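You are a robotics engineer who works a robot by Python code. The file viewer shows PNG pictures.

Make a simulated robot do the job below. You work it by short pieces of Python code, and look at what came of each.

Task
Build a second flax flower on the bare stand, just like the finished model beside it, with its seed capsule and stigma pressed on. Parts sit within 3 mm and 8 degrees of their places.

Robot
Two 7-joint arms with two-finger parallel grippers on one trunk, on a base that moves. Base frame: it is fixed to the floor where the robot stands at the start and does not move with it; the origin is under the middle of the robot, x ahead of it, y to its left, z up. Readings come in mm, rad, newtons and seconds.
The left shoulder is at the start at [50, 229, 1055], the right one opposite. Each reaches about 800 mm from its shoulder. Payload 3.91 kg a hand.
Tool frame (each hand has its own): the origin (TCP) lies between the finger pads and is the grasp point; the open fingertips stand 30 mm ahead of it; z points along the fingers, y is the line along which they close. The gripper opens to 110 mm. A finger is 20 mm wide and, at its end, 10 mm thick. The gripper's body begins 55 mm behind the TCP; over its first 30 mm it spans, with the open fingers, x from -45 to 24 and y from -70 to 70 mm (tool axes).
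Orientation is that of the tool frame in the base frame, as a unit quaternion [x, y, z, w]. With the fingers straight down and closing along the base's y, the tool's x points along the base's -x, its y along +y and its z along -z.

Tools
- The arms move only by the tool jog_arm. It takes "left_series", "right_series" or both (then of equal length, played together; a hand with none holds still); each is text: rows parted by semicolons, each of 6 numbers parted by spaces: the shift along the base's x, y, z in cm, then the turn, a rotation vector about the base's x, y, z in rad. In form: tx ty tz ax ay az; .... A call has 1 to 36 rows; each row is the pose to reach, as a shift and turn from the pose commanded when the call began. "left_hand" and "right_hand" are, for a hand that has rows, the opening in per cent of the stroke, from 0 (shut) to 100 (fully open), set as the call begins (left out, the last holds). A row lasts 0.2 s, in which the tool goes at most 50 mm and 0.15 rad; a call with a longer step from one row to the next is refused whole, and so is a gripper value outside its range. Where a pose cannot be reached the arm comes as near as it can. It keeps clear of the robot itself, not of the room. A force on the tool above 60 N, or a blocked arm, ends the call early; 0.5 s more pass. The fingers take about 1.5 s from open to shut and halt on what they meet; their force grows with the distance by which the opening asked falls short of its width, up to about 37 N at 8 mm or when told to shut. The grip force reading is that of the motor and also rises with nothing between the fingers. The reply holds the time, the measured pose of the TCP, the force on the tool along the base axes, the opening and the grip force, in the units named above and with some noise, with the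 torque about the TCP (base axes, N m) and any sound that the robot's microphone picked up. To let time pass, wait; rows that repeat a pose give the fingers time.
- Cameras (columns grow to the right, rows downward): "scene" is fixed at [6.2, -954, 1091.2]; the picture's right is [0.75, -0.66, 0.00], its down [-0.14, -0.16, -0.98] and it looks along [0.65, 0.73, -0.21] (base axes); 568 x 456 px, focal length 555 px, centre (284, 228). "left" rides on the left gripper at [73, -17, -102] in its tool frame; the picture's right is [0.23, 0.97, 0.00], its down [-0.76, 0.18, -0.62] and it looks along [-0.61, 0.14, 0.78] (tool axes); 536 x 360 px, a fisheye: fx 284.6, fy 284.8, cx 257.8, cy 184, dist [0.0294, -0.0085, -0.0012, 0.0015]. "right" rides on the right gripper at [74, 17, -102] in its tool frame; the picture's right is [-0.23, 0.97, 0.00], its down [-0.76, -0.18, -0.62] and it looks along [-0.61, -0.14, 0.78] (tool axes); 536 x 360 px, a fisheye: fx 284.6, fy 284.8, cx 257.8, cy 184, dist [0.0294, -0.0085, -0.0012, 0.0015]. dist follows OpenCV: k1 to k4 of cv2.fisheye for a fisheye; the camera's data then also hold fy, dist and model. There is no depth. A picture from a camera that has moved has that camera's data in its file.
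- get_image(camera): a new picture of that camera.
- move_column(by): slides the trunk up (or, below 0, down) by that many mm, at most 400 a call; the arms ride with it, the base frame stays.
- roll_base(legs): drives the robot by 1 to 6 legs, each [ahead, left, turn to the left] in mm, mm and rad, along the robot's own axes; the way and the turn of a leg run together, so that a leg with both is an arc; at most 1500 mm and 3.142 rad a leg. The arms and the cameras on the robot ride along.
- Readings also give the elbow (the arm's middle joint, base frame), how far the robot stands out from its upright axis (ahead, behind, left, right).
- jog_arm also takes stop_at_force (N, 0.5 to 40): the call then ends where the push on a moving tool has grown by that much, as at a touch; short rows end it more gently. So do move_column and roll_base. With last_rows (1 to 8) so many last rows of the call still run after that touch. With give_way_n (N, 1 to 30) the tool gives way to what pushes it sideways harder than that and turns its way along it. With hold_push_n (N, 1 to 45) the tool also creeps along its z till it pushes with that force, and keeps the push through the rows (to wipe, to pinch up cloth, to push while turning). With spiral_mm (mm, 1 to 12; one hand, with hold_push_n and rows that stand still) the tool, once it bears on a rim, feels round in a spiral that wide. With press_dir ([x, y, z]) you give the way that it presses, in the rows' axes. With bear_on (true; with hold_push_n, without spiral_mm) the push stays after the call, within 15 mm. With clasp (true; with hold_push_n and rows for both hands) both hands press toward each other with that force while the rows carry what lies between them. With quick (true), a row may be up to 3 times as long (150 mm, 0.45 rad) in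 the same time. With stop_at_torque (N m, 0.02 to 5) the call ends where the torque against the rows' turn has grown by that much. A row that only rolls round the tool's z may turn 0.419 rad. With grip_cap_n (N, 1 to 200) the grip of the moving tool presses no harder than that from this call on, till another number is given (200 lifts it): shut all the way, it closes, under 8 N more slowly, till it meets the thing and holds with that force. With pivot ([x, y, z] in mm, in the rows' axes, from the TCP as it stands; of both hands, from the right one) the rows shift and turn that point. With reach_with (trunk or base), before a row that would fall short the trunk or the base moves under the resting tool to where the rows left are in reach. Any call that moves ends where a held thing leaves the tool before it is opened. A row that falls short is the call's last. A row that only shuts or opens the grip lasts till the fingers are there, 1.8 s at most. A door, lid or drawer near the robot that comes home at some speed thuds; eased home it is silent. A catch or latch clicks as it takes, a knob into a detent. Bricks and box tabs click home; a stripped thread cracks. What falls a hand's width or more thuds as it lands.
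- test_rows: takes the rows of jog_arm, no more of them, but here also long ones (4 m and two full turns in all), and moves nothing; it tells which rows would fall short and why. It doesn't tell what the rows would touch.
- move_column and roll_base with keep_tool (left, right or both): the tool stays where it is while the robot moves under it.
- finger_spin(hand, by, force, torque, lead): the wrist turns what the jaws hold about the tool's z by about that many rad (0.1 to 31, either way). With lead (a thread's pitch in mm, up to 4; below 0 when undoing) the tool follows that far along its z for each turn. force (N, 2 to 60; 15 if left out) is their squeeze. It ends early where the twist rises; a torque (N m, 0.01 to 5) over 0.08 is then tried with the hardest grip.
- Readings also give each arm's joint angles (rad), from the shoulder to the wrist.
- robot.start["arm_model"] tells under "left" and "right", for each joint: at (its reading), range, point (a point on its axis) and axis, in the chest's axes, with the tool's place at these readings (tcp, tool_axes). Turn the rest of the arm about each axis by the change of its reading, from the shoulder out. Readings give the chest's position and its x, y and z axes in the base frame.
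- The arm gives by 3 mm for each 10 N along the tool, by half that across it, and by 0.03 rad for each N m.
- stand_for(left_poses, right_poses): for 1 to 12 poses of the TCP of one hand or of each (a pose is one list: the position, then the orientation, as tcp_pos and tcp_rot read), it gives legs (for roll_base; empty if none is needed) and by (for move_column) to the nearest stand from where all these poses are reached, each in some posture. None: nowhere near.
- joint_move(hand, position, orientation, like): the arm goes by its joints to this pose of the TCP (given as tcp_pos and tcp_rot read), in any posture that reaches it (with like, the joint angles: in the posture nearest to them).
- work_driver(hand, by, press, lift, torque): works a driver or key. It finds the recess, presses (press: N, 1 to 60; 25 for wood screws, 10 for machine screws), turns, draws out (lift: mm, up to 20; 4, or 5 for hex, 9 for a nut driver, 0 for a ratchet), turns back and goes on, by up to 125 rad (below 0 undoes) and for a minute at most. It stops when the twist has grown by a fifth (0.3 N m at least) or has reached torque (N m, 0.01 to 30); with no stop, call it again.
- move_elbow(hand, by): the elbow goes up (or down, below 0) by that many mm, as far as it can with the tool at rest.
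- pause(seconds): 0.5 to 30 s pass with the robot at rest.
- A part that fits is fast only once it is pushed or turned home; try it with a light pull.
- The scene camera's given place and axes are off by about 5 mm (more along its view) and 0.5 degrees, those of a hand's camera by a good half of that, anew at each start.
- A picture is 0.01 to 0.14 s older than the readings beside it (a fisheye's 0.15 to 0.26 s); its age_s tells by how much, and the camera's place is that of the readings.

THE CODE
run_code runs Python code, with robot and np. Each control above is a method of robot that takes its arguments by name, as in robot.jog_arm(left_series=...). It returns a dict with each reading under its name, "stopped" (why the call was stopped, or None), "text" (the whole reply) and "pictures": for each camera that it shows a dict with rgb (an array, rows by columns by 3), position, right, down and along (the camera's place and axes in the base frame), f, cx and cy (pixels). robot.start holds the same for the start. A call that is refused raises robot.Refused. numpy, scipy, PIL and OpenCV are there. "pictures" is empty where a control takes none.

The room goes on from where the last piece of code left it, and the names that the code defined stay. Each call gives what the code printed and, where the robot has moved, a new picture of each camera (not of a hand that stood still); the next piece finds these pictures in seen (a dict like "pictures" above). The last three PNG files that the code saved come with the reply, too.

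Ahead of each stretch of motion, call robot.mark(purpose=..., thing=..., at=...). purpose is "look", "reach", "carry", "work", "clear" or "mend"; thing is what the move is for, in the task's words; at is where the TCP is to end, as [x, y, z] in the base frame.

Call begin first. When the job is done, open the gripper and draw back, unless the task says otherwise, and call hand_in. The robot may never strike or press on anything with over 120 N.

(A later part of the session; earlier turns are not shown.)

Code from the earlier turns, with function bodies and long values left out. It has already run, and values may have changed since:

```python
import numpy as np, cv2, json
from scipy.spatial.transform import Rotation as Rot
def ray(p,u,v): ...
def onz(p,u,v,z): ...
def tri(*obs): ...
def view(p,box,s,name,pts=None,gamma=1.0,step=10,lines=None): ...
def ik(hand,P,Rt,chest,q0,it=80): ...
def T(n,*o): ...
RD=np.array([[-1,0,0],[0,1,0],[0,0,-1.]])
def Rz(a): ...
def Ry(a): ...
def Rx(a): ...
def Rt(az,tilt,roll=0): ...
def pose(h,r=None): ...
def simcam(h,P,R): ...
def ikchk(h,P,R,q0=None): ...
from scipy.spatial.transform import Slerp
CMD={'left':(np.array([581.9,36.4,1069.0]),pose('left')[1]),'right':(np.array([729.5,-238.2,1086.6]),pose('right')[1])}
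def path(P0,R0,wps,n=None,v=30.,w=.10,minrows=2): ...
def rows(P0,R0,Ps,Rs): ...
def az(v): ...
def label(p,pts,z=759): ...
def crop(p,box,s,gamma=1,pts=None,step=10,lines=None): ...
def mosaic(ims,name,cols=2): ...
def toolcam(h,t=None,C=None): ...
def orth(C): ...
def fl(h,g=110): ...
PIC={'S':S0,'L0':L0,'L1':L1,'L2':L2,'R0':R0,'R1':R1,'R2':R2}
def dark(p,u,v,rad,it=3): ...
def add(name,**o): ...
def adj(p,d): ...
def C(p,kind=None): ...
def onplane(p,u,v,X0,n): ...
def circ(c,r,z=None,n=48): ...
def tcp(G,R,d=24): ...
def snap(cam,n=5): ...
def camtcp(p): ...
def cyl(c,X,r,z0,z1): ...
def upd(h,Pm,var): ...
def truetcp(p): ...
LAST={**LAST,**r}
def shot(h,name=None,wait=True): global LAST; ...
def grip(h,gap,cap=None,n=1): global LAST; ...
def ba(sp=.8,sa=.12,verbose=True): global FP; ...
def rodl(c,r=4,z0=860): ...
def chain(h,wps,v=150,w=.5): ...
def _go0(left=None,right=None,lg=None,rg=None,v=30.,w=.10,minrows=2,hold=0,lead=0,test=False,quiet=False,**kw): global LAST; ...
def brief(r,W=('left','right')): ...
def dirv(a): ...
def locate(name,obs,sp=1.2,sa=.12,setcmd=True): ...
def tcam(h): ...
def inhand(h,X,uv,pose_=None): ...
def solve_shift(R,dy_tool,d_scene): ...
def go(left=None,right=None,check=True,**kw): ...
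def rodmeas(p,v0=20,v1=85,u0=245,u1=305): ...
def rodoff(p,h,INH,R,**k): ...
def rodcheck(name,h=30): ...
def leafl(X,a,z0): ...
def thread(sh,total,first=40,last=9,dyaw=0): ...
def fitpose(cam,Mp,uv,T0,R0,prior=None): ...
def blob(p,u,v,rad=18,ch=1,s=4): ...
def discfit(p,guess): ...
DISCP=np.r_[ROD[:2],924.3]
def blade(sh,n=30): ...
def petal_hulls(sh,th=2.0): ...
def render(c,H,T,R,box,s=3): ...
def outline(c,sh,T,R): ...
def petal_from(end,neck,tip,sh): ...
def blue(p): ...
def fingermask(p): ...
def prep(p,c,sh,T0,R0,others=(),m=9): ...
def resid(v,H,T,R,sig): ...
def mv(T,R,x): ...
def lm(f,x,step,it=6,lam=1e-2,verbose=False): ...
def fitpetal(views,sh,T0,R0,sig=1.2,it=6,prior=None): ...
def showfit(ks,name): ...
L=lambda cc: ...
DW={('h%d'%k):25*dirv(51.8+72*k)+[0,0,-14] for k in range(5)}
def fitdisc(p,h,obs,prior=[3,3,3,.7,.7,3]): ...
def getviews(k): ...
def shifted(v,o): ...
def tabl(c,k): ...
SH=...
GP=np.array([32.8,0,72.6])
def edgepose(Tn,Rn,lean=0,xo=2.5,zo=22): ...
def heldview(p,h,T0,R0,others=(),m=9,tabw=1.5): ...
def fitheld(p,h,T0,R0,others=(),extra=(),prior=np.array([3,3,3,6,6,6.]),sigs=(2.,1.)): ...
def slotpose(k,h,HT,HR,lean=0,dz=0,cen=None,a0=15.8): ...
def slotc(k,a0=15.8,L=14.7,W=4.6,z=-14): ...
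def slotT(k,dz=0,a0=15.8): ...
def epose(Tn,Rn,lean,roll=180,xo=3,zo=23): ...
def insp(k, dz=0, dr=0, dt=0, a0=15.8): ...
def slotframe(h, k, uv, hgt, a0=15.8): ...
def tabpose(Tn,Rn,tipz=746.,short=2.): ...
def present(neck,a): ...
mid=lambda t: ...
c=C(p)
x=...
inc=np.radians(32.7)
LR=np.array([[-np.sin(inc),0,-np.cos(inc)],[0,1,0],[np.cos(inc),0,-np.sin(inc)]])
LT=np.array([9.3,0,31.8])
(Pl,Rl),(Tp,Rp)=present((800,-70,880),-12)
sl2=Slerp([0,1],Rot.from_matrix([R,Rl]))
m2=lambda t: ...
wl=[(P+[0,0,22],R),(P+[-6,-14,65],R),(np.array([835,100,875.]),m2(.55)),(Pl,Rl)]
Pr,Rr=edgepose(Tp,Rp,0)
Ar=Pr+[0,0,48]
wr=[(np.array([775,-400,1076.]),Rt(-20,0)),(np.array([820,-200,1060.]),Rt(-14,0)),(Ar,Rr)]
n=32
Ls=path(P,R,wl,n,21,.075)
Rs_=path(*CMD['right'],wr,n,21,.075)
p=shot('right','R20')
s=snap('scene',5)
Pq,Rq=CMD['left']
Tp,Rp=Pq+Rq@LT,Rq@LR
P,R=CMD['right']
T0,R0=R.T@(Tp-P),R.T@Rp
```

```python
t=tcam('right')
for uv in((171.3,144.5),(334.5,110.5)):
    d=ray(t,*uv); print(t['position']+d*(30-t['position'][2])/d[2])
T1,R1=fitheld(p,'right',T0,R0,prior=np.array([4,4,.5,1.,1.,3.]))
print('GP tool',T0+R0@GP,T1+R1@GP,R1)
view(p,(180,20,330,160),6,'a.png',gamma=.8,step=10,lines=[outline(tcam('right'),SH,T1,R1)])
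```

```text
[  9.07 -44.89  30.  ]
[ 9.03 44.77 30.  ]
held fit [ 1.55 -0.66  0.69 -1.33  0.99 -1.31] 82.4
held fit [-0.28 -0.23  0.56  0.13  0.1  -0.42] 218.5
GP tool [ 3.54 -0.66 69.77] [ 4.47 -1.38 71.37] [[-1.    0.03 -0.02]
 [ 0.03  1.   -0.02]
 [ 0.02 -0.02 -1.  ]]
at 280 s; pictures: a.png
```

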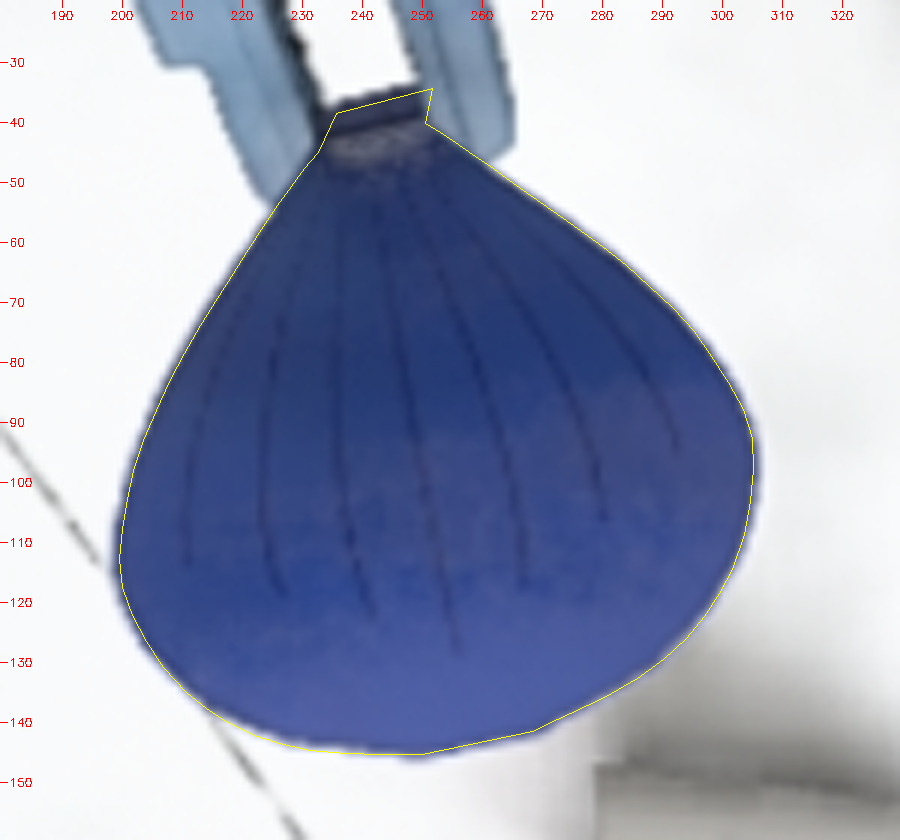

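```python
P,R=CMD['right']; d=np.array([2.4,-1.4,48.]); Pn=P+R@d; dR=Rz(-1.3); Rn=R@dR
robot.mark(purpose='reach',thing='blade of the fourth petal, held out by the left hand',at=[float(x) for x in Pn])
r=go(right=[(P+R@[2.4,-1.4,18],Rn),(Pn,Rn)],v=9,stop_at_force=4)
p=shot('right','R21')
T2,R2=fitheld(p,'right',dR.T@(T1-d),dR.T@R1,prior=np.array([3,3,1,1.,1.,3.]))
print('GP tool',T2+R2@GP,R2)
view(p,(150,20,370,215),5,'a.png',gamma=.8,step=10,lines=[outline(tcam('right'),SH,T2,R2)])
s=snap('scene',5); view(s,(240,130,360,240),8,'b.png',gamma=.7)
```

```text
7 rows: every row is in reach
right pos [832.3 -77.3 949.4] err [-0.55  0.51  1.26] rot err [-0.12 -0.1  -0.08] F [0.2, -0.2, 0.6]  gap 88.0 grip 0.2 q [ 1.96  0.04 -1.92  1.21 -1.09  1.42 -1.88] elbow [675.1, -332.9, 1174.6]
stopped: None | chest [335.3, -111.8, 1062.1] | t 282.6 {}
right cam-tcp [833.   -78.51 948.8 ] vs cmd [ 0.3  -0.85  0.29] [-0.27 -0.29 -0.01]
held fit [-0.23  0.51  0.53 -0.36  0.1  -0.59] 148.2
held fit [-0.36  0.17  0.51  0.7  -0.07  0.91] 259.8
GP tool [ 1.48  0.75 24.42] [[-1.    0.   -0.02]
 [ 0.    1.   -0.02]
 [ 0.02 -0.02 -1.  ]]
at 283 s; pictures: scene, right, a.png, b.png
```

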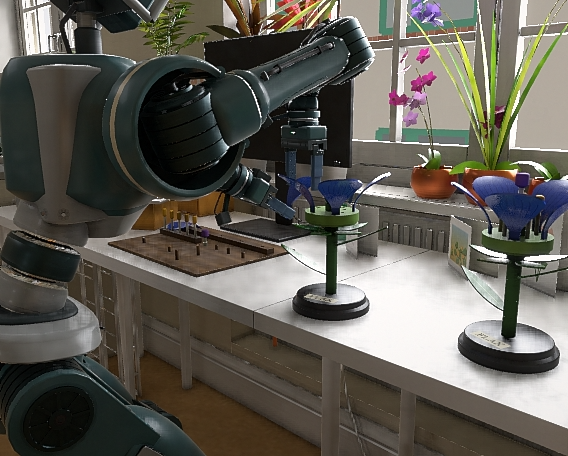

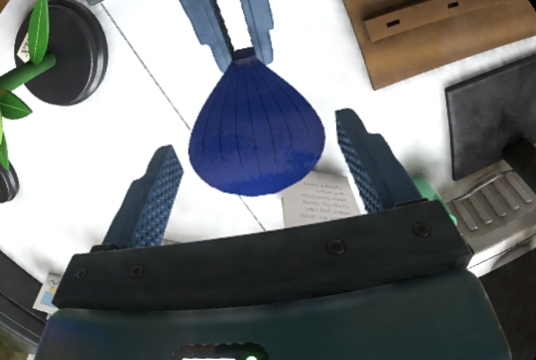

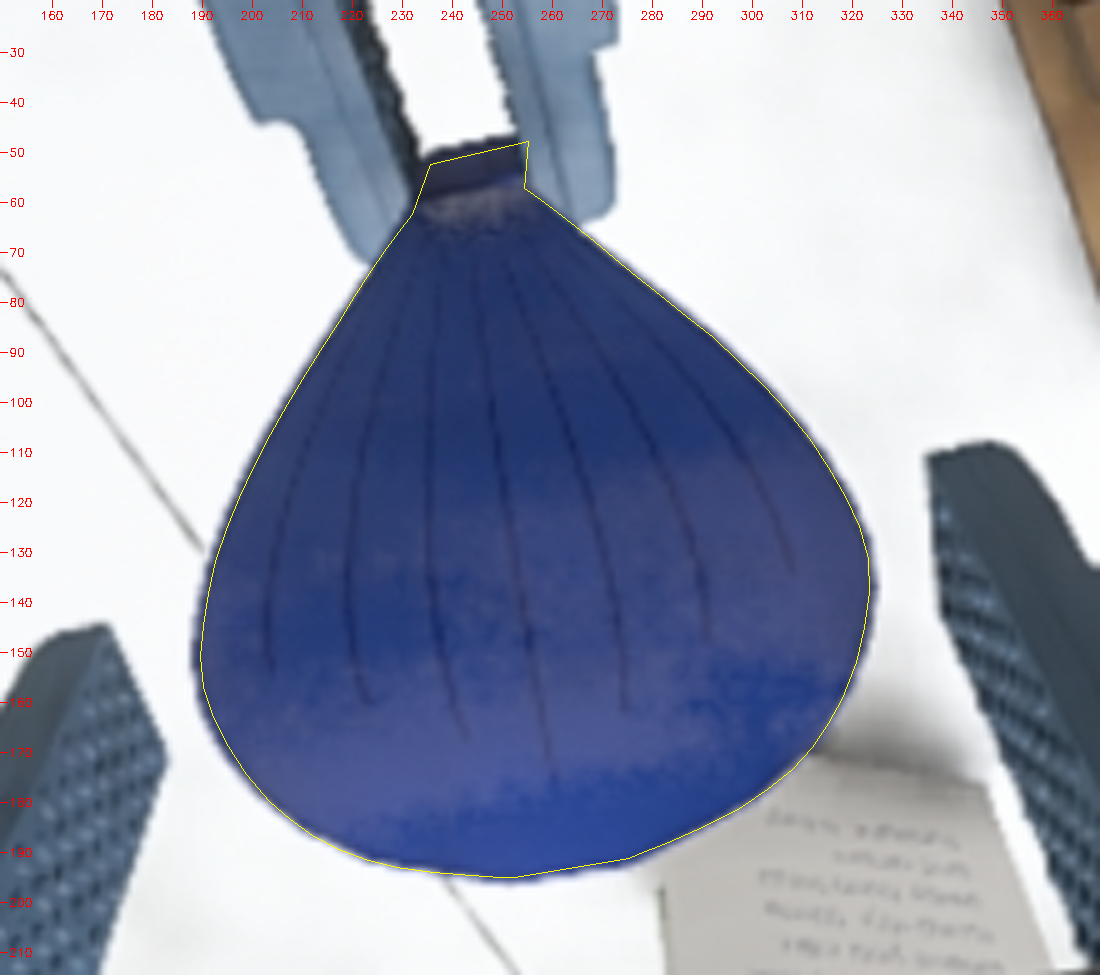

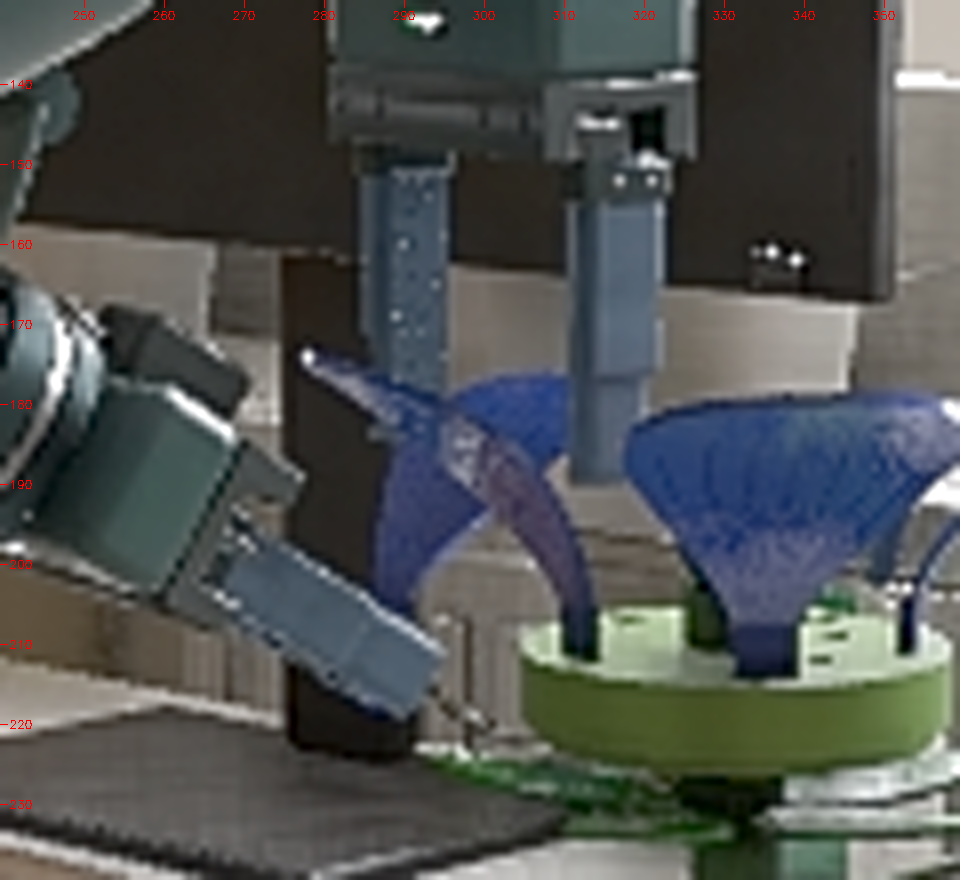

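```python
r=grip('right',0,cap=15)
assert 69<r['right_finger_gap']<74 and r['right_grasp_force']>8
robot.mark(purpose='clear',thing='tab of the fourth petal, now held by the right hand',at=[float(x) for x in CMD['left'][0]-CMD['left'][1][:,2]*40])
r=grip('left',30)
p=shot('right','R22')
T3,R3=fitheld(p,'right',T2-[0,.7,0],R2,prior=np.array([3,3,1,2.,2.,3.]))
print('GP tool',T3+R3@GP,T3,R3)
view(p,(150,20,370,215),5,'a.png',gamma=.8,step=10,lines=[outline(tcam('right'),SH,T3,R3)])
```

```text
left pos [777.  -66.  879.3] err [-1.55 -0.49  0.52] rot err [ 0.04  0.09 -0.02] F [-0.3, -0.2, -0.4] [-0.25, -0.21, -0.07] gap 13.1 grip 14.7 q [ 1.74  0.45 -2.05  2.27 -2.74  1.38 -1.21] elbow [665.4, 238.0, 1103.3]
right pos [832.6 -76.9 949.7] err [-0.09  0.76  1.2 ] rot err [-0.02 -0.23 -0.08] F [1.2, 1.3, 0.5] [0.16, 0.46, -0.23] gap 71.4 grip 13.8 q [ 1.96  0.04 -1.92  1.21 -1.09  1.42 -1.88] elbow [675.1, -332.9, 1174.6]
stopped: None | chest [335.3, -111.8, 1062.1] | t 284.5 {}
left pos [777.2 -65.8 879.4] err [-1.35 -0.29  0.62] rot err [0.14 0.08 0.03] F [-0.2, 0.9, 0.2] [0.02, 0.07, -0.06] gap 30.6 grip 0.2 q [ 1.74  0.45 -2.05  2.27 -2.74  1.38 -1.21] elbow [665.4, 238.0, 1103.3]
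right pos [832.5 -77.2 949.6] err [-0.19  0.46  1.1 ] rot err [-0.01 -0.11 -0.08] F [0.5, 0.0, 0.1] [0.47, 0.43, -0.22] gap 71.5 grip 13.6 q [ 1.96  0.04 -1.92  1.21 -1.09  1.42 -1.88] elbow [675.1, -332.9, 1174.6]
stopped: None | chest [335.3, -111.8, 1062.1] | t 285.3 {}
right cam-tcp [833.14 -78.19 948.99] vs cmd [ 0.45 -0.53  0.49] [-0.2  -0.31 -0.02]
held fit [-0.23 -0.42  0.92  0.74  0.11  0.82] 18.4
held fit [-0.12  0.07  0.21  0.29  0.17  0.45] 37.9
GP tool [ 1.04 -0.4  25.64] [35.58  0.11 97.42] [[-1.   -0.02 -0.02]
 [-0.02  1.    0.  ]
 [ 0.02  0.   -1.  ]]
at 286 s; pictures: scene, right, left, a.png
```

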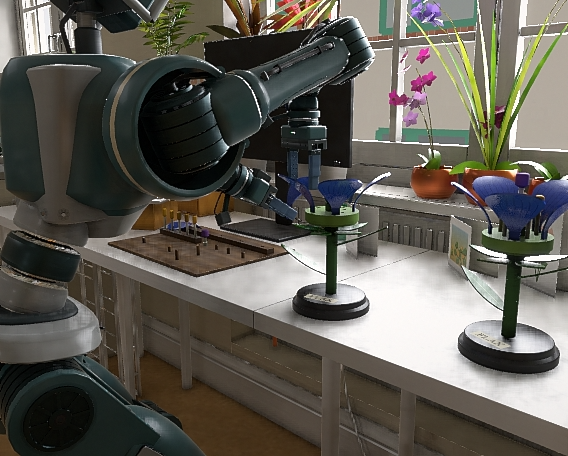

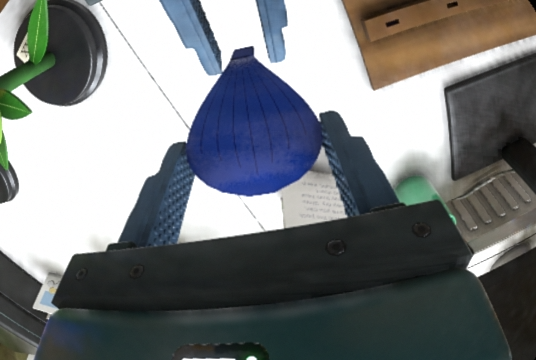

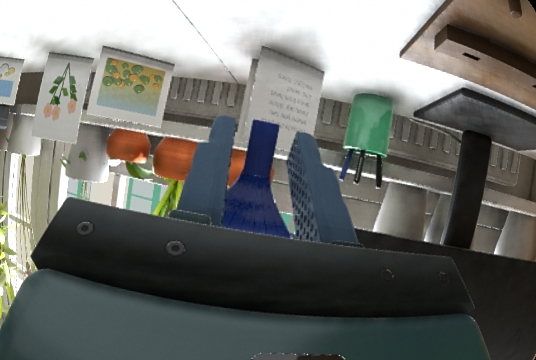

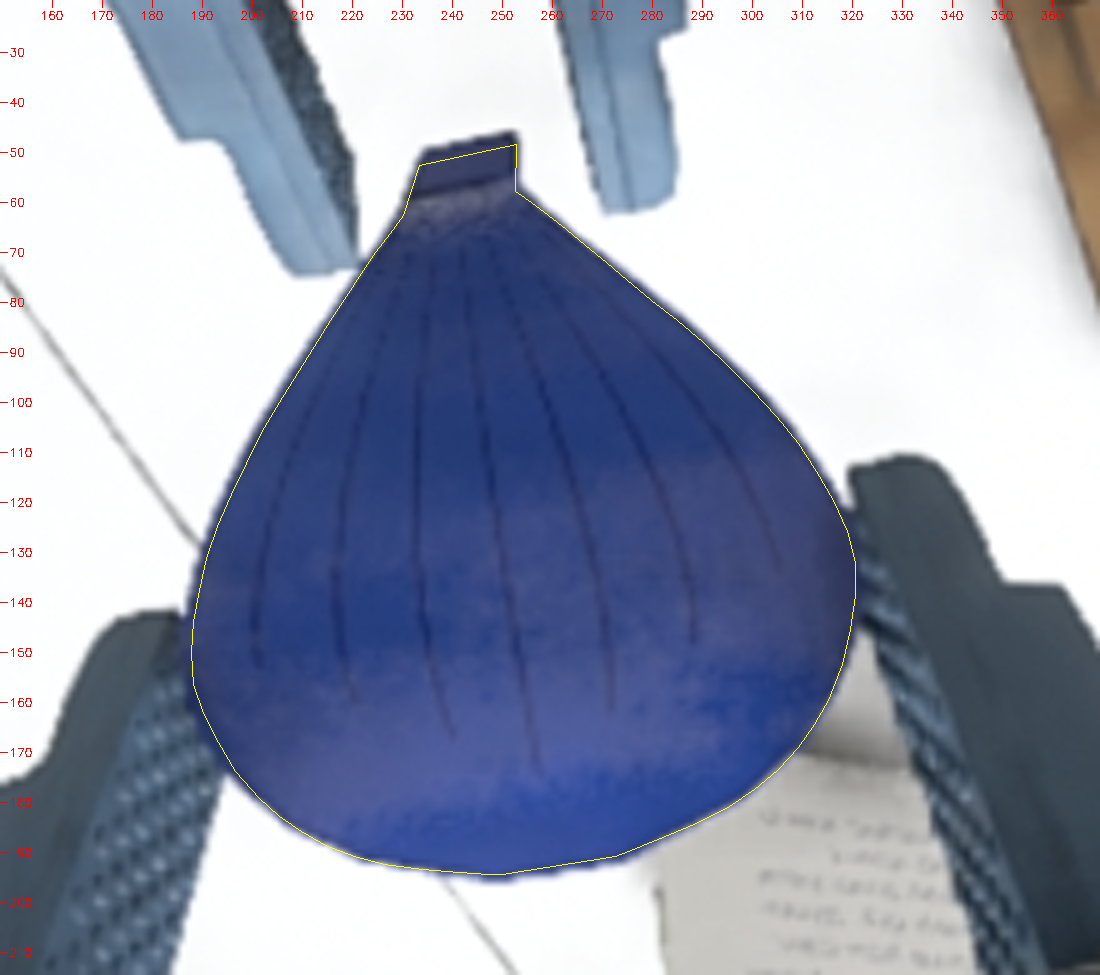

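```python
for hole in (123.8,195.8,267.8,339.8,51.8):
    yaw=(hole+180+70)%360-70
    out=[]
    for z in (980,1010,1040,1075):
        P_=DISCP+29*dirv(hole); P_[2]=z
        best=None
        for j7 in(-2.5,-1,0,1,2.5):
            q,e,an,el=ikchk('left',P_,Rt(yaw,0),[2.3,-.25,-1.9,1.4,-.8,1.3,j7])
            if best is None or e+100*an<best[1]+100*best[2]: best=(q,e,an)
        out.append((z,best[0][[0,1,5,6]].round(2).tolist(),best[1]))
    print(hole,round(yaw),out)
mosaic if False else None
view(PIC['L54'],(340,80,536,280),5,'a.png',gamma=.8)
print([k for k in PIC])
```

```text
123.8 -56 [(980, [2.21, -0.24, 1.31, -2.72], np.float64(0.0)), (1010, [2.25, -0.24, 1.38, -2.74], np.float64(0.0)), (1040, [2.28, -0.23, 1.45, -2.76], np.float64(0.0)), (1075, [2.32, -0.24, 1.54, -2.79], np.float64(0.0))]
195.8 16 [(980, [2.26, -0.36, 1.3, -1.49], np.float64(0.0)), (1010, [2.3, -0.36, 1.36, -1.52], np.float64(0.0)), (1040, [2.35, -0.35, 1.43, -1.55], np.float64(0.0)), (1075, [2.39, -0.36, 1.52, -1.58], np.float64(0.0))]
267.8 88 [(980, [1.94, -0.25, 1.49, -0.11], np.float64(27.4)), (1010, [2.06, -0.29, 1.49, -0.17], np.float64(20.5)), (1040, [2.12, -0.29, 1.53, -0.2], np.float64(22.2)), (1075, [2.29, -0.29, 1.48, -0.29], np.float64(25.5))]
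339.8 160 [(980, [1.96, -0.35, 1.55, 0.99], np.float64(0.0)), (1010, [1.99, -0.36, 1.62, 0.98], np.float64(0.0)), (1040, [2.02, -0.36, 1.69, 0.96], np.float64(2.7)), (1075, [2.16, -0.32, 1.64, 0.94], np.float64(20.1))]
51.8 232 [(980, [2.37, -0.36, 1.22, 2.03], np.float64(0.0)), (1010, [2.41, -0.36, 1.29, 2.01], np.float64(0.0)), (1040, [2.45, -0.36, 1.36, 1.98], np.float64(0.0)), (1075, [2.48, -0.36, 1.46, 1.95], np.float64(0.0))]
['S', 'L0', 'L1', 'L2', 'R0', 'R1', 'R2', 'L3', 'L4', 'L6', 'L8', 'L9', 'L10', 'L12', 'L13', 'L14', 'L15', 'L17', 'L18', 'L19', 'L21', 'L22', 'L23', 'L25', 'L26', 'L27', 'L29', 'L30', 'L31', 'L32', 'L33', 'L36', 'L37', 'L38', 'L39', 'L40', 'L41', 'L42', 'L43', 'L44', 'L45', 'L45b', 'L46', 'L47', 'L48', 'L49', 'L50', 'L51', 'L52', 'L53', 'L54', 'L55', 'L56', 'R20', 'L57', 'R21', 'R22']
at 286 s; pictures: a.png
```

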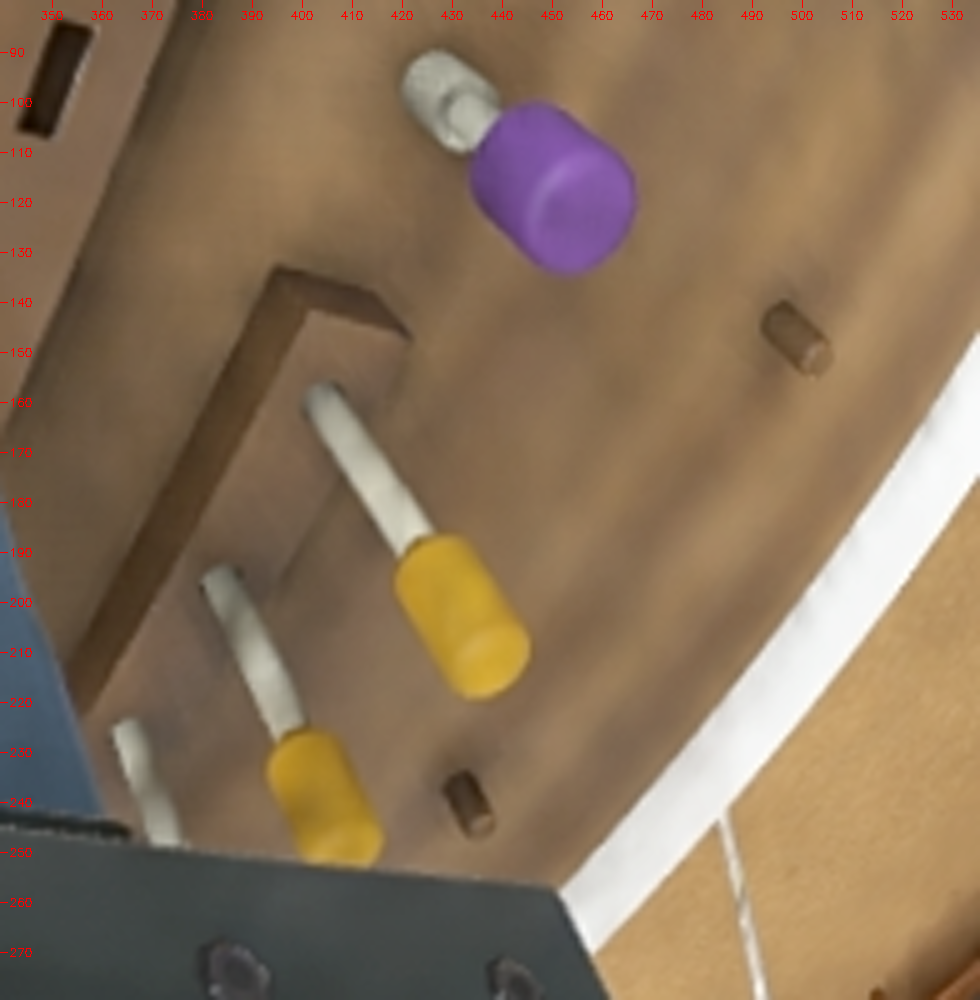

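```python
def chain2(wl,wr,n=36):
    a={}
    for h,x in(('left',wl),('right',wr)):
        Ps,Rs=[],[]
        for seg,m in x:
            P0,R0=(Ps[-1],Rs[-1]) if Ps else CMD[h]
            p_,r_=path(P0,R0,seg,m); Ps+=list(p_); Rs+=list(r_)
        a[h+'_series']=rows(*CMD[h],Ps,Rs)
    return robot.test_rows(**a)['text']
PARK=(np.array([690,-560,1080.]),Rt(10,0))
for hole in (123.8,195.8,267.8,339.8,51.8):
  for tl in (0,8):
    yaw=(hole+180+70)%360-70
    Rr_=Rx(-tl)@Rt(yaw,0); P_=DISCP+29*dirv(hole)
    at=lambda z:np.r_[P_[:2],z]
    wl=[([(np.array([775,268,900.]),Rt((yaw-12)/2,0))],6),([(np.array([775,268,890.]),Rr_)],6),([(np.array([730,-150,1060.]),Rr_),(at(1070),Rr_)],14),([(at(980),Rr_)],10)]
    wr=[([(np.array([800,-250,1060.]),Rt(0,0)),PARK],10),([PARK],26)]
    print(hole,tl,chain2(wl,wr))
```

```text
123.8 0 left hand would fall short: row 6, 7, 8, 9, 10, 11, 12, 13, 14, 15, 16, 17 (row 6: joint 7 at its end (1 is at the shoulder); short by 44.0 mm and 0.14 rad; the last pose is in reach with the trunk moved by 100.0 mm; with reach_with the robot looks for a place from which the rows are in reach)
123.8 8 left hand would fall short: row 6, 7, 8, 9, 10, 11, 12, 13, 14, 15, 16, 17 (row 6: joint 7 at its end (1 is at the shoulder); short by 44.0 mm and 0.14 rad; the last pose is in reach with the trunk moved by 100.0 mm; with reach_with the robot looks for a place from which the rows are in reach)
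195.8 0 every row is in reach
195.8 8 every row is in reach
267.8 0 left hand would fall short: row 26, 27, 28, 29, 30, 31, 32, 33 (row 26: the arm would meet the robot's body; short by 24.0 mm and 0.0 rad; the last pose is in reach with the trunk moved by 100.0 mm; with reach_with the robot looks for a place from which the rows are in reach)
267.8 8 every row is in reach
339.8 0 left hand would fall short: row 26, 27, 28 (row 26: joint 2 at its end (1 is at the shoulder); short by 10.0 mm and 0.0 rad; the last pose is in reach with the trunk moved by 100.0 mm; with reach_with the robot looks for a place from which the rows are in reach)
339.8 8 every row is in reach
51.8 0 left hand would fall short: row 9, 10, 11, 12, 13, 14, 15, 16, 17, 18, 19, 20, 21, 22, 23, 24, 25, 26, 27, 28, 29, 30, 31, 32, 33, 34, 35, 36 (row 9: joint 7 at its end (1 is at the shoulder); short by 1.0 mm and 2.897 rad; the last pose is in reach with the trunk moved by 100.0 mm; with reach_with the robot looks for a place from which the rows are in reach)
51.8 8 left hand would fall short: row 9, 10, 11, 12, 13, 14, 15, 16, 17, 18, 19, 20, 21, 22, 23, 24, 25, 26, 27, 28, 29, 30, 31, 32, 33, 34, 35, 36 (row 9: joint 7 at its end (1 is at the shoulder); short by 1.0 mm and 2.862 rad; the last pose is in reach with the trunk moved by 100.0 mm; with reach_with the robot looks for a place from which the rows are in reach)
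at 286 s; pictures: scene
```

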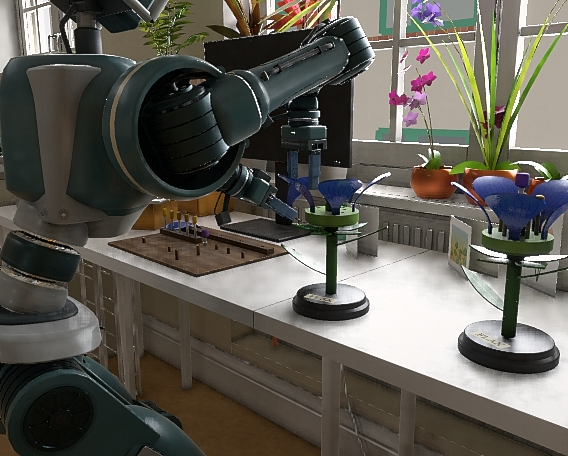

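```python
t=tcam('right'); e1,e2=[t['position']+ray(t,*uv)*(96-t['position'][2])/ray(t,*uv)[2] for uv in((234,49.3),(252.8,45.3))]; print(e1,e2)
HT=(e1+e2)/2-[1.5,0,0]; HR=orth(Rz(0.5)@Ry(0.7)@RD); print(HT,HR,orth(R3))
Pa,Ra=insp(0,10,2.5,a0=16.5); print(Pa)
P,R=CMD['right']; Pq,Rq=CMD['left']
wr=[(P+[3,0,36],R),(P+[0,-25,62],R),(np.array([812,-200,1040.]),Rt(6,0)),(Pa+[6,10,16],Ra),(Pa,Ra)]
ST=[np.array([773.4,267.6,811.])]
def stpose(X,yaw,tilt=0,dz=0):
    R=Rt(yaw,tilt); return np.array(X)+[0,0,dz-8]-R@[-4,0,22],R
Sa,SR=stpose(ST[0],10,0,32)
sl=Slerp([0,1],Rot.from_matrix([Rq,SR])); mid=lambda t:sl(t).as_matrix()
wl=[(Pq-Rq[:,2]*32,Rq),(Pq-Rq[:,2]*42+[0,30,0],Rq),(np.array([752,120,900.]),mid(.55)),(Sa+[-3,-25,16],SR),(Sa,SR)]
robot.mark(purpose='carry',thing='fourth petal to its slot in the disc (right hand); left hand goes to the first stamen',at=[float(x) for x in insp(0,-16)[0]])
r=go(left=wl,right=wr,v=18,w=.08,lg=24)
p=shot('right','R23'); pl=shot('left','L58',wait=False)
s=snap('scene',5)
view(p,(150,0,330,110),6,'a.png',gamma=.8,step=10)
view(s,(265,130,405,240),8,'b.png',gamma=.7,lines=[outline(C(s),SH,Pa+Ra@HT,Ra@HR)])
```

```text
[38.15 -5.58 96.  ] [37.84  7.58 96.  ]
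[36.5  1.  96. ] [[-1.   -0.01 -0.01]
 [-0.01  1.   -0.  ]
 [ 0.01  0.   -1.  ]] [[-1.   -0.02 -0.02]
 [-0.02  1.    0.  ]
 [ 0.02  0.   -1.  ]]
[ 778.91 -266.27 1016.74]
24 rows: every row is in reach
left pos [769.  266.5 856.5] err [-0.46 -0.41 -0.5 ] rot err [0.23 0.02 0.33] F [-0.2, 0.6, 0.1]  gap 24.2 grip 0.1 q [ 2.    1.18 -2.15  1.79 -1.45  1.36 -2.42] elbow [504.9, 399.2, 1105.7]
right pos [ 779.9 -267.  1016.6] err [ 0.99 -0.73 -0.14] rot err [ 0.15 -0.09 -0.43] F [-1.2, 0.4, 0.0]  gap 71.5 grip 14.1 q [ 2.15  0.66 -1.86  1.74 -1.13  1.56 -2.42] elbow [605.4, -512.9, 1194.0]
stopped: None | chest [334.6, -110.3, 1061.3] | t 291.1 {}
right cam-tcp [ 779.61 -267.34 1016.26] vs cmd [ 0.47 -0.89 -0.45] [ 0.01 -0.33 -0.3 ]
left cam-tcp [769.61 266.08 857.4 ] vs cmd [ 0.21 -0.78  0.46] [ 0.15 -0.01  0.23]
at 292 s; pictures: scene, right, left, a.png, b.png
```

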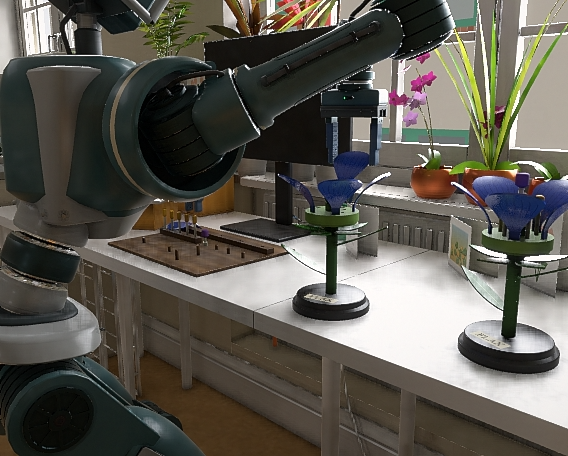

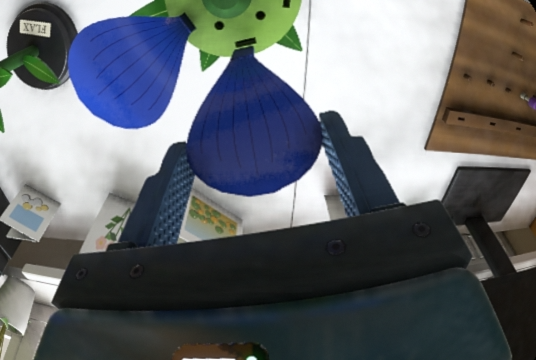

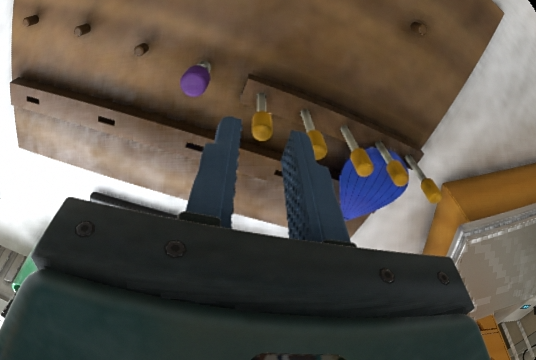

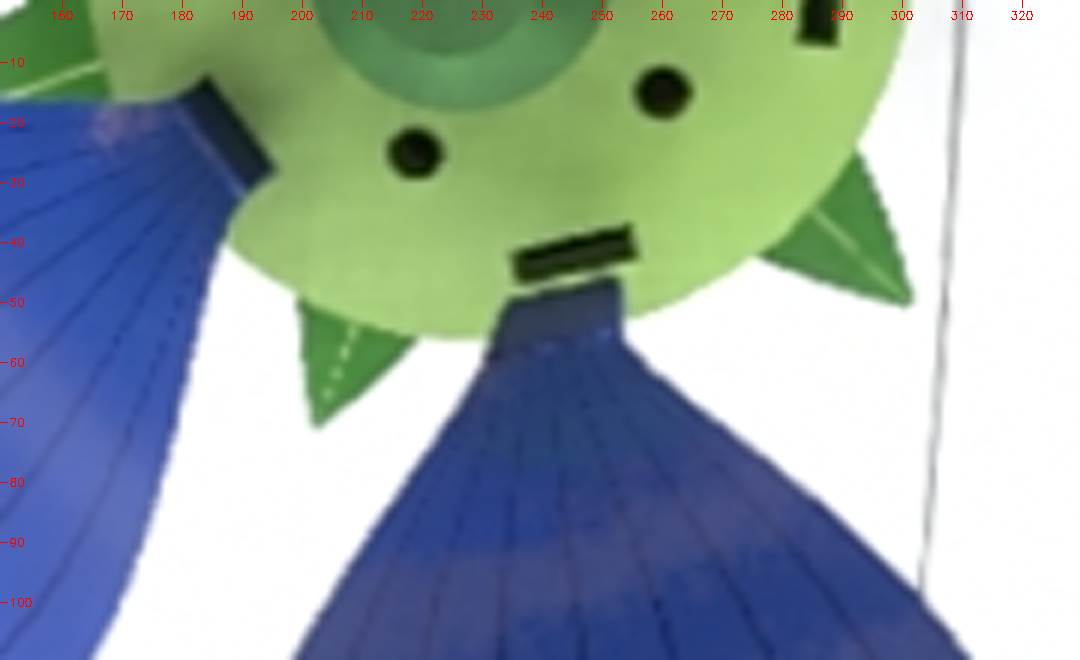

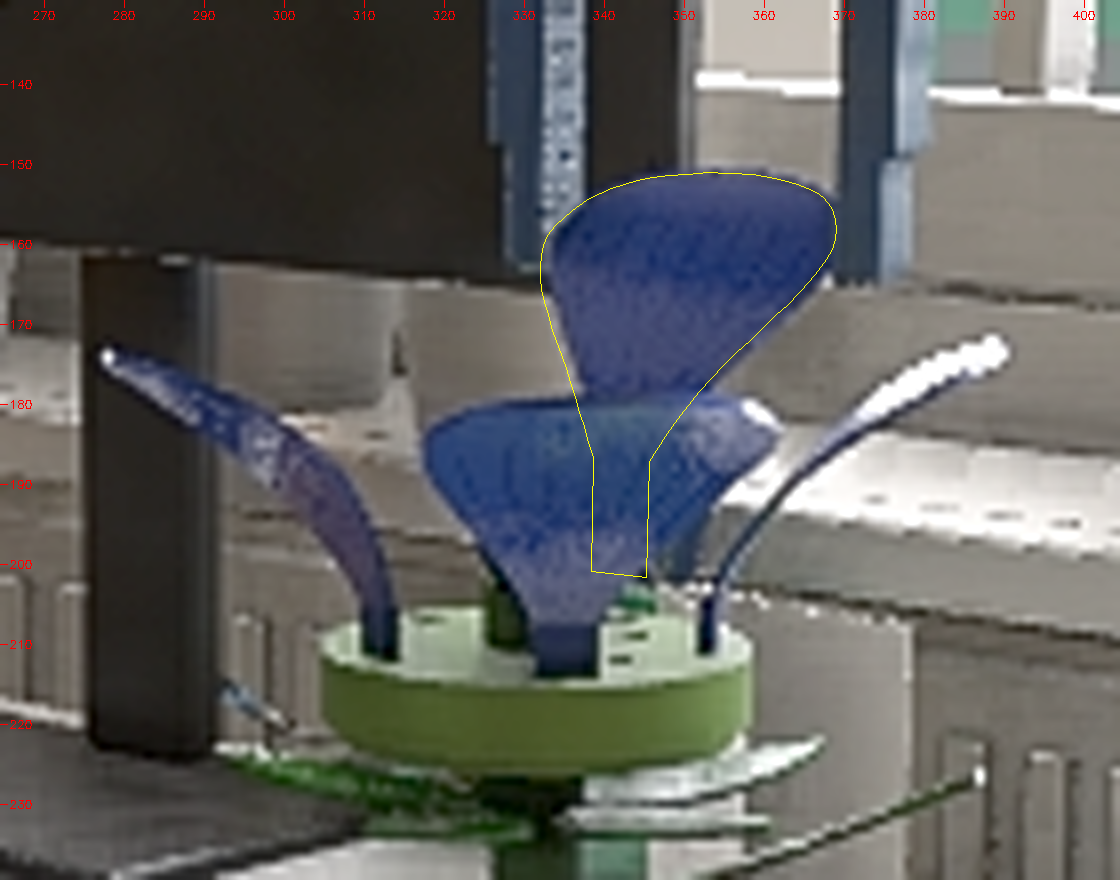

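```python
pp=snap('right',5); view(pp,(226,30,266,64),26,'a.png',gamma=.6,step=2)
obs={'h4':blob(pp,218.8,25.2,10),'h0':blob(pp,260.2,15,10),'s00':(234.6,41.8),'s01':(254.6,37.0),'s02':(255.8,42.8),'s03':(235.9,47.5),'s10':(282.8,6.7),'s13':(289.2,7.3)}
Td,Rd,R_=fitdisc(pp if False else p,'right',obs)
print('slot',Td+Rd@DW['s0'],'tab',HT,'slot dir',Rd@dirv(105.8), 'tab edge',(e2-e1)/np.linalg.norm(e2-e1))
```

```text
fit [-0.14  0.05 -1.36 -0.03 -0.05 -1.01] res [-0.1  0.1  0.3  0.  -0.3 -0.2  0.  -0.2  0.3  0.   0.1  0.1 -0.3  0.   0.   0.2]
disc in world (by readings) [ 707.07 -286.78  925.66] rot [ 0.03 -0.04  1.01]
slot [ 39.92   2.46 103.87] tab [36.5  1.  96. ] slot dir [ 0.  1. -0.] tab edge [-0.02  1.    0.  ]
at 292 s; pictures: a.png
```

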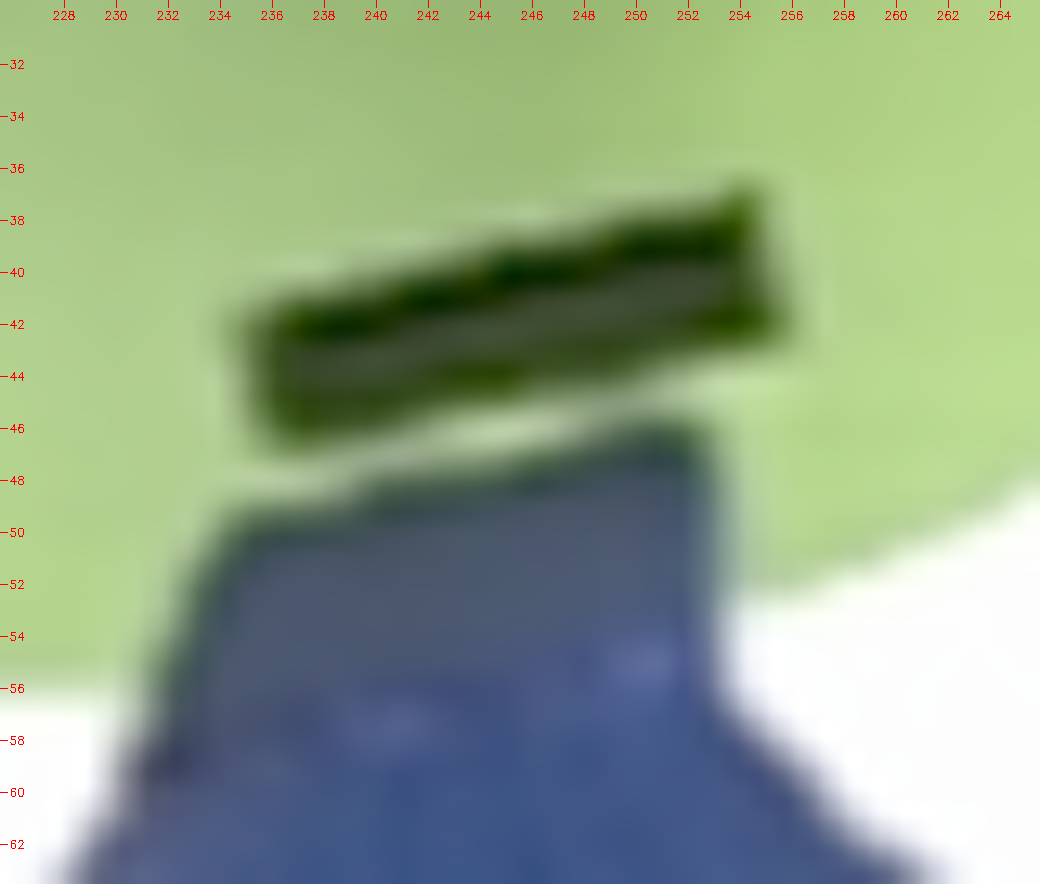

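```python
P,R=CMD['right']; Pn=P+R@[3.45,1.45,5.0]
r=go(right=[(Pn,R)],v=3)
p=shot('right','R24'); pp=snap('right',5); view(pp,(226,30,266,64),26,'a.png',gamma=.6,step=2)
```

```text
4 rows: every row is in reach
right pos [ 776.4 -267.2 1012.2] err [ 0.93 -1.16  0.54] rot err [ 0.02  0.01 -0.43] F [-0.6, 0.1, -0.4]  gap 71.5 grip 13.8 q [ 2.14  0.67 -1.86  1.76 -1.13  1.55 -2.4 ] elbow [607.5, -516.1, 1199.3]
stopped: None | chest [334.6, -110.4, 1061.3] | t 292.6 {}
right cam-tcp [ 775.27 -264.44 1011.56] vs cmd [-0.38  1.83 -0.21] [ 0.04 -0.26 -0.26]
at 293 s; pictures: scene, right, a.png
```

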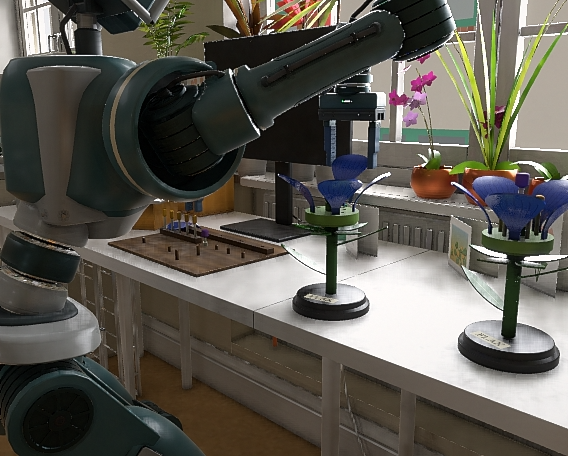

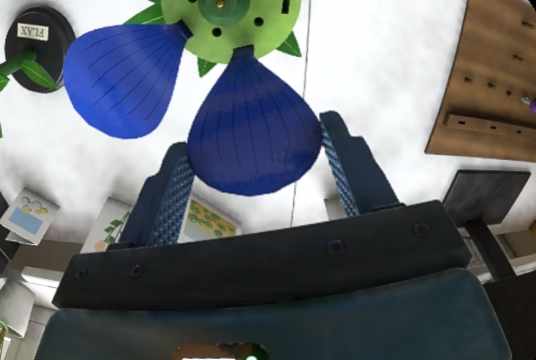

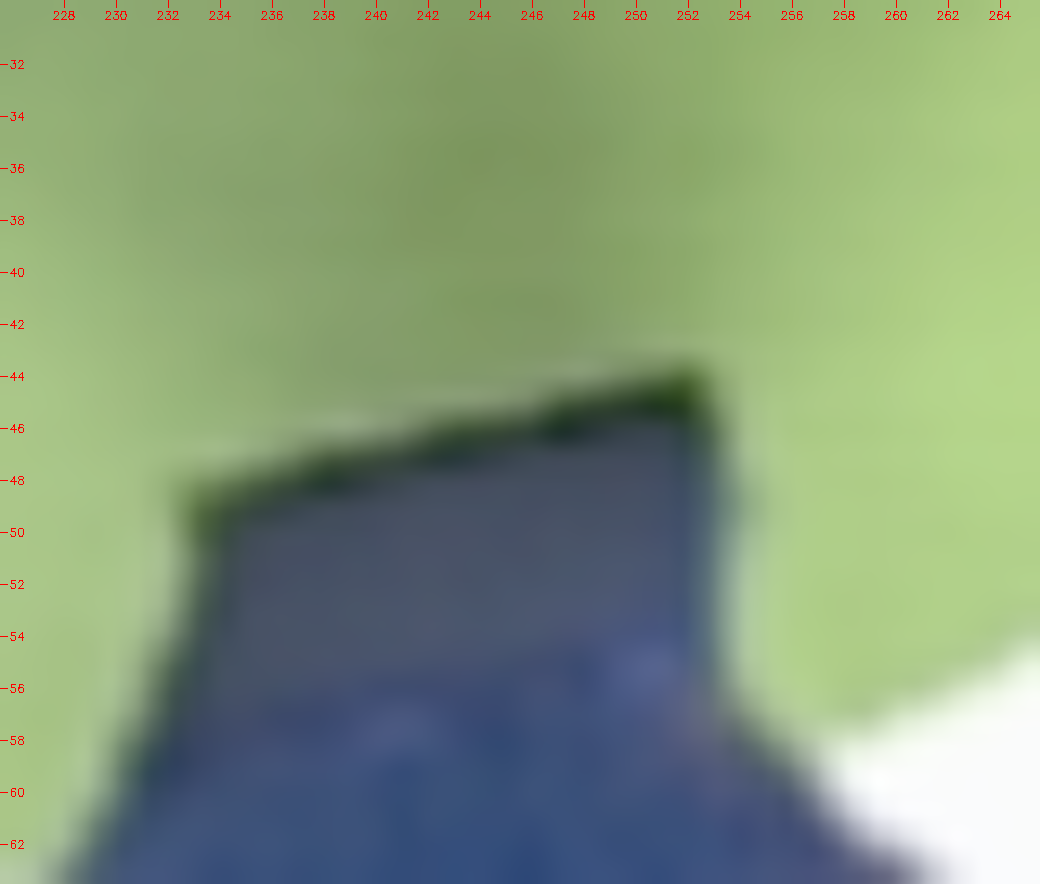

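```python
P,R=CMD['right']; z0=P[2]; Pn=P+R@[-.2,-.45,0]
r=go(right=[(Pn+[0,0,-1],R),(Pn+[0,0,-21],R)],v=1.4,stop_at_force=2.0)
print(z0-CMD['right'][0][2])
p=shot('right','R25'); print(LAST['right_mean force'])
view(p,(150,0,370,215),5,'a.png',gamma=.8,step=10,lines=[outline(tcam('right'),SH,T3,R3)])
s=snap('scene',5); view(s,(265,130,405,240),8,'b.png',gamma=.7)
```

```text
18 rows: every row is in reach
right pos [ 776.9 -267.6  993. ] err [0. 0. 0.] rot err [0. 0. 0.] F [0.1, -0.2, 1.7]  gap 71.5 grip 12.9 q [ 2.11  0.67 -1.89  1.79 -1.17  1.5  -2.39] elbow [607.8, -515.6, 1190.0]
stopped: stopped in row 18 (right hand): the force on the tool changed by as much as was asked; the commanded pose now lies on the row's line, as far along as the tool got | chest [333.7, -110.6, 1065.1] | t 297.3 {}
cmd now [ 775.98 -266.64  992.99]
18.78319091653384
right cam-tcp [ 776.99 -266.98  991.82] vs cmd [ 1.01 -0.34 -1.16] [ 0.06 -0.15 -0.25]
[0.43, -0.21, 0.69]
at 298 s; pictures: scene, right, a.png, b.png
```

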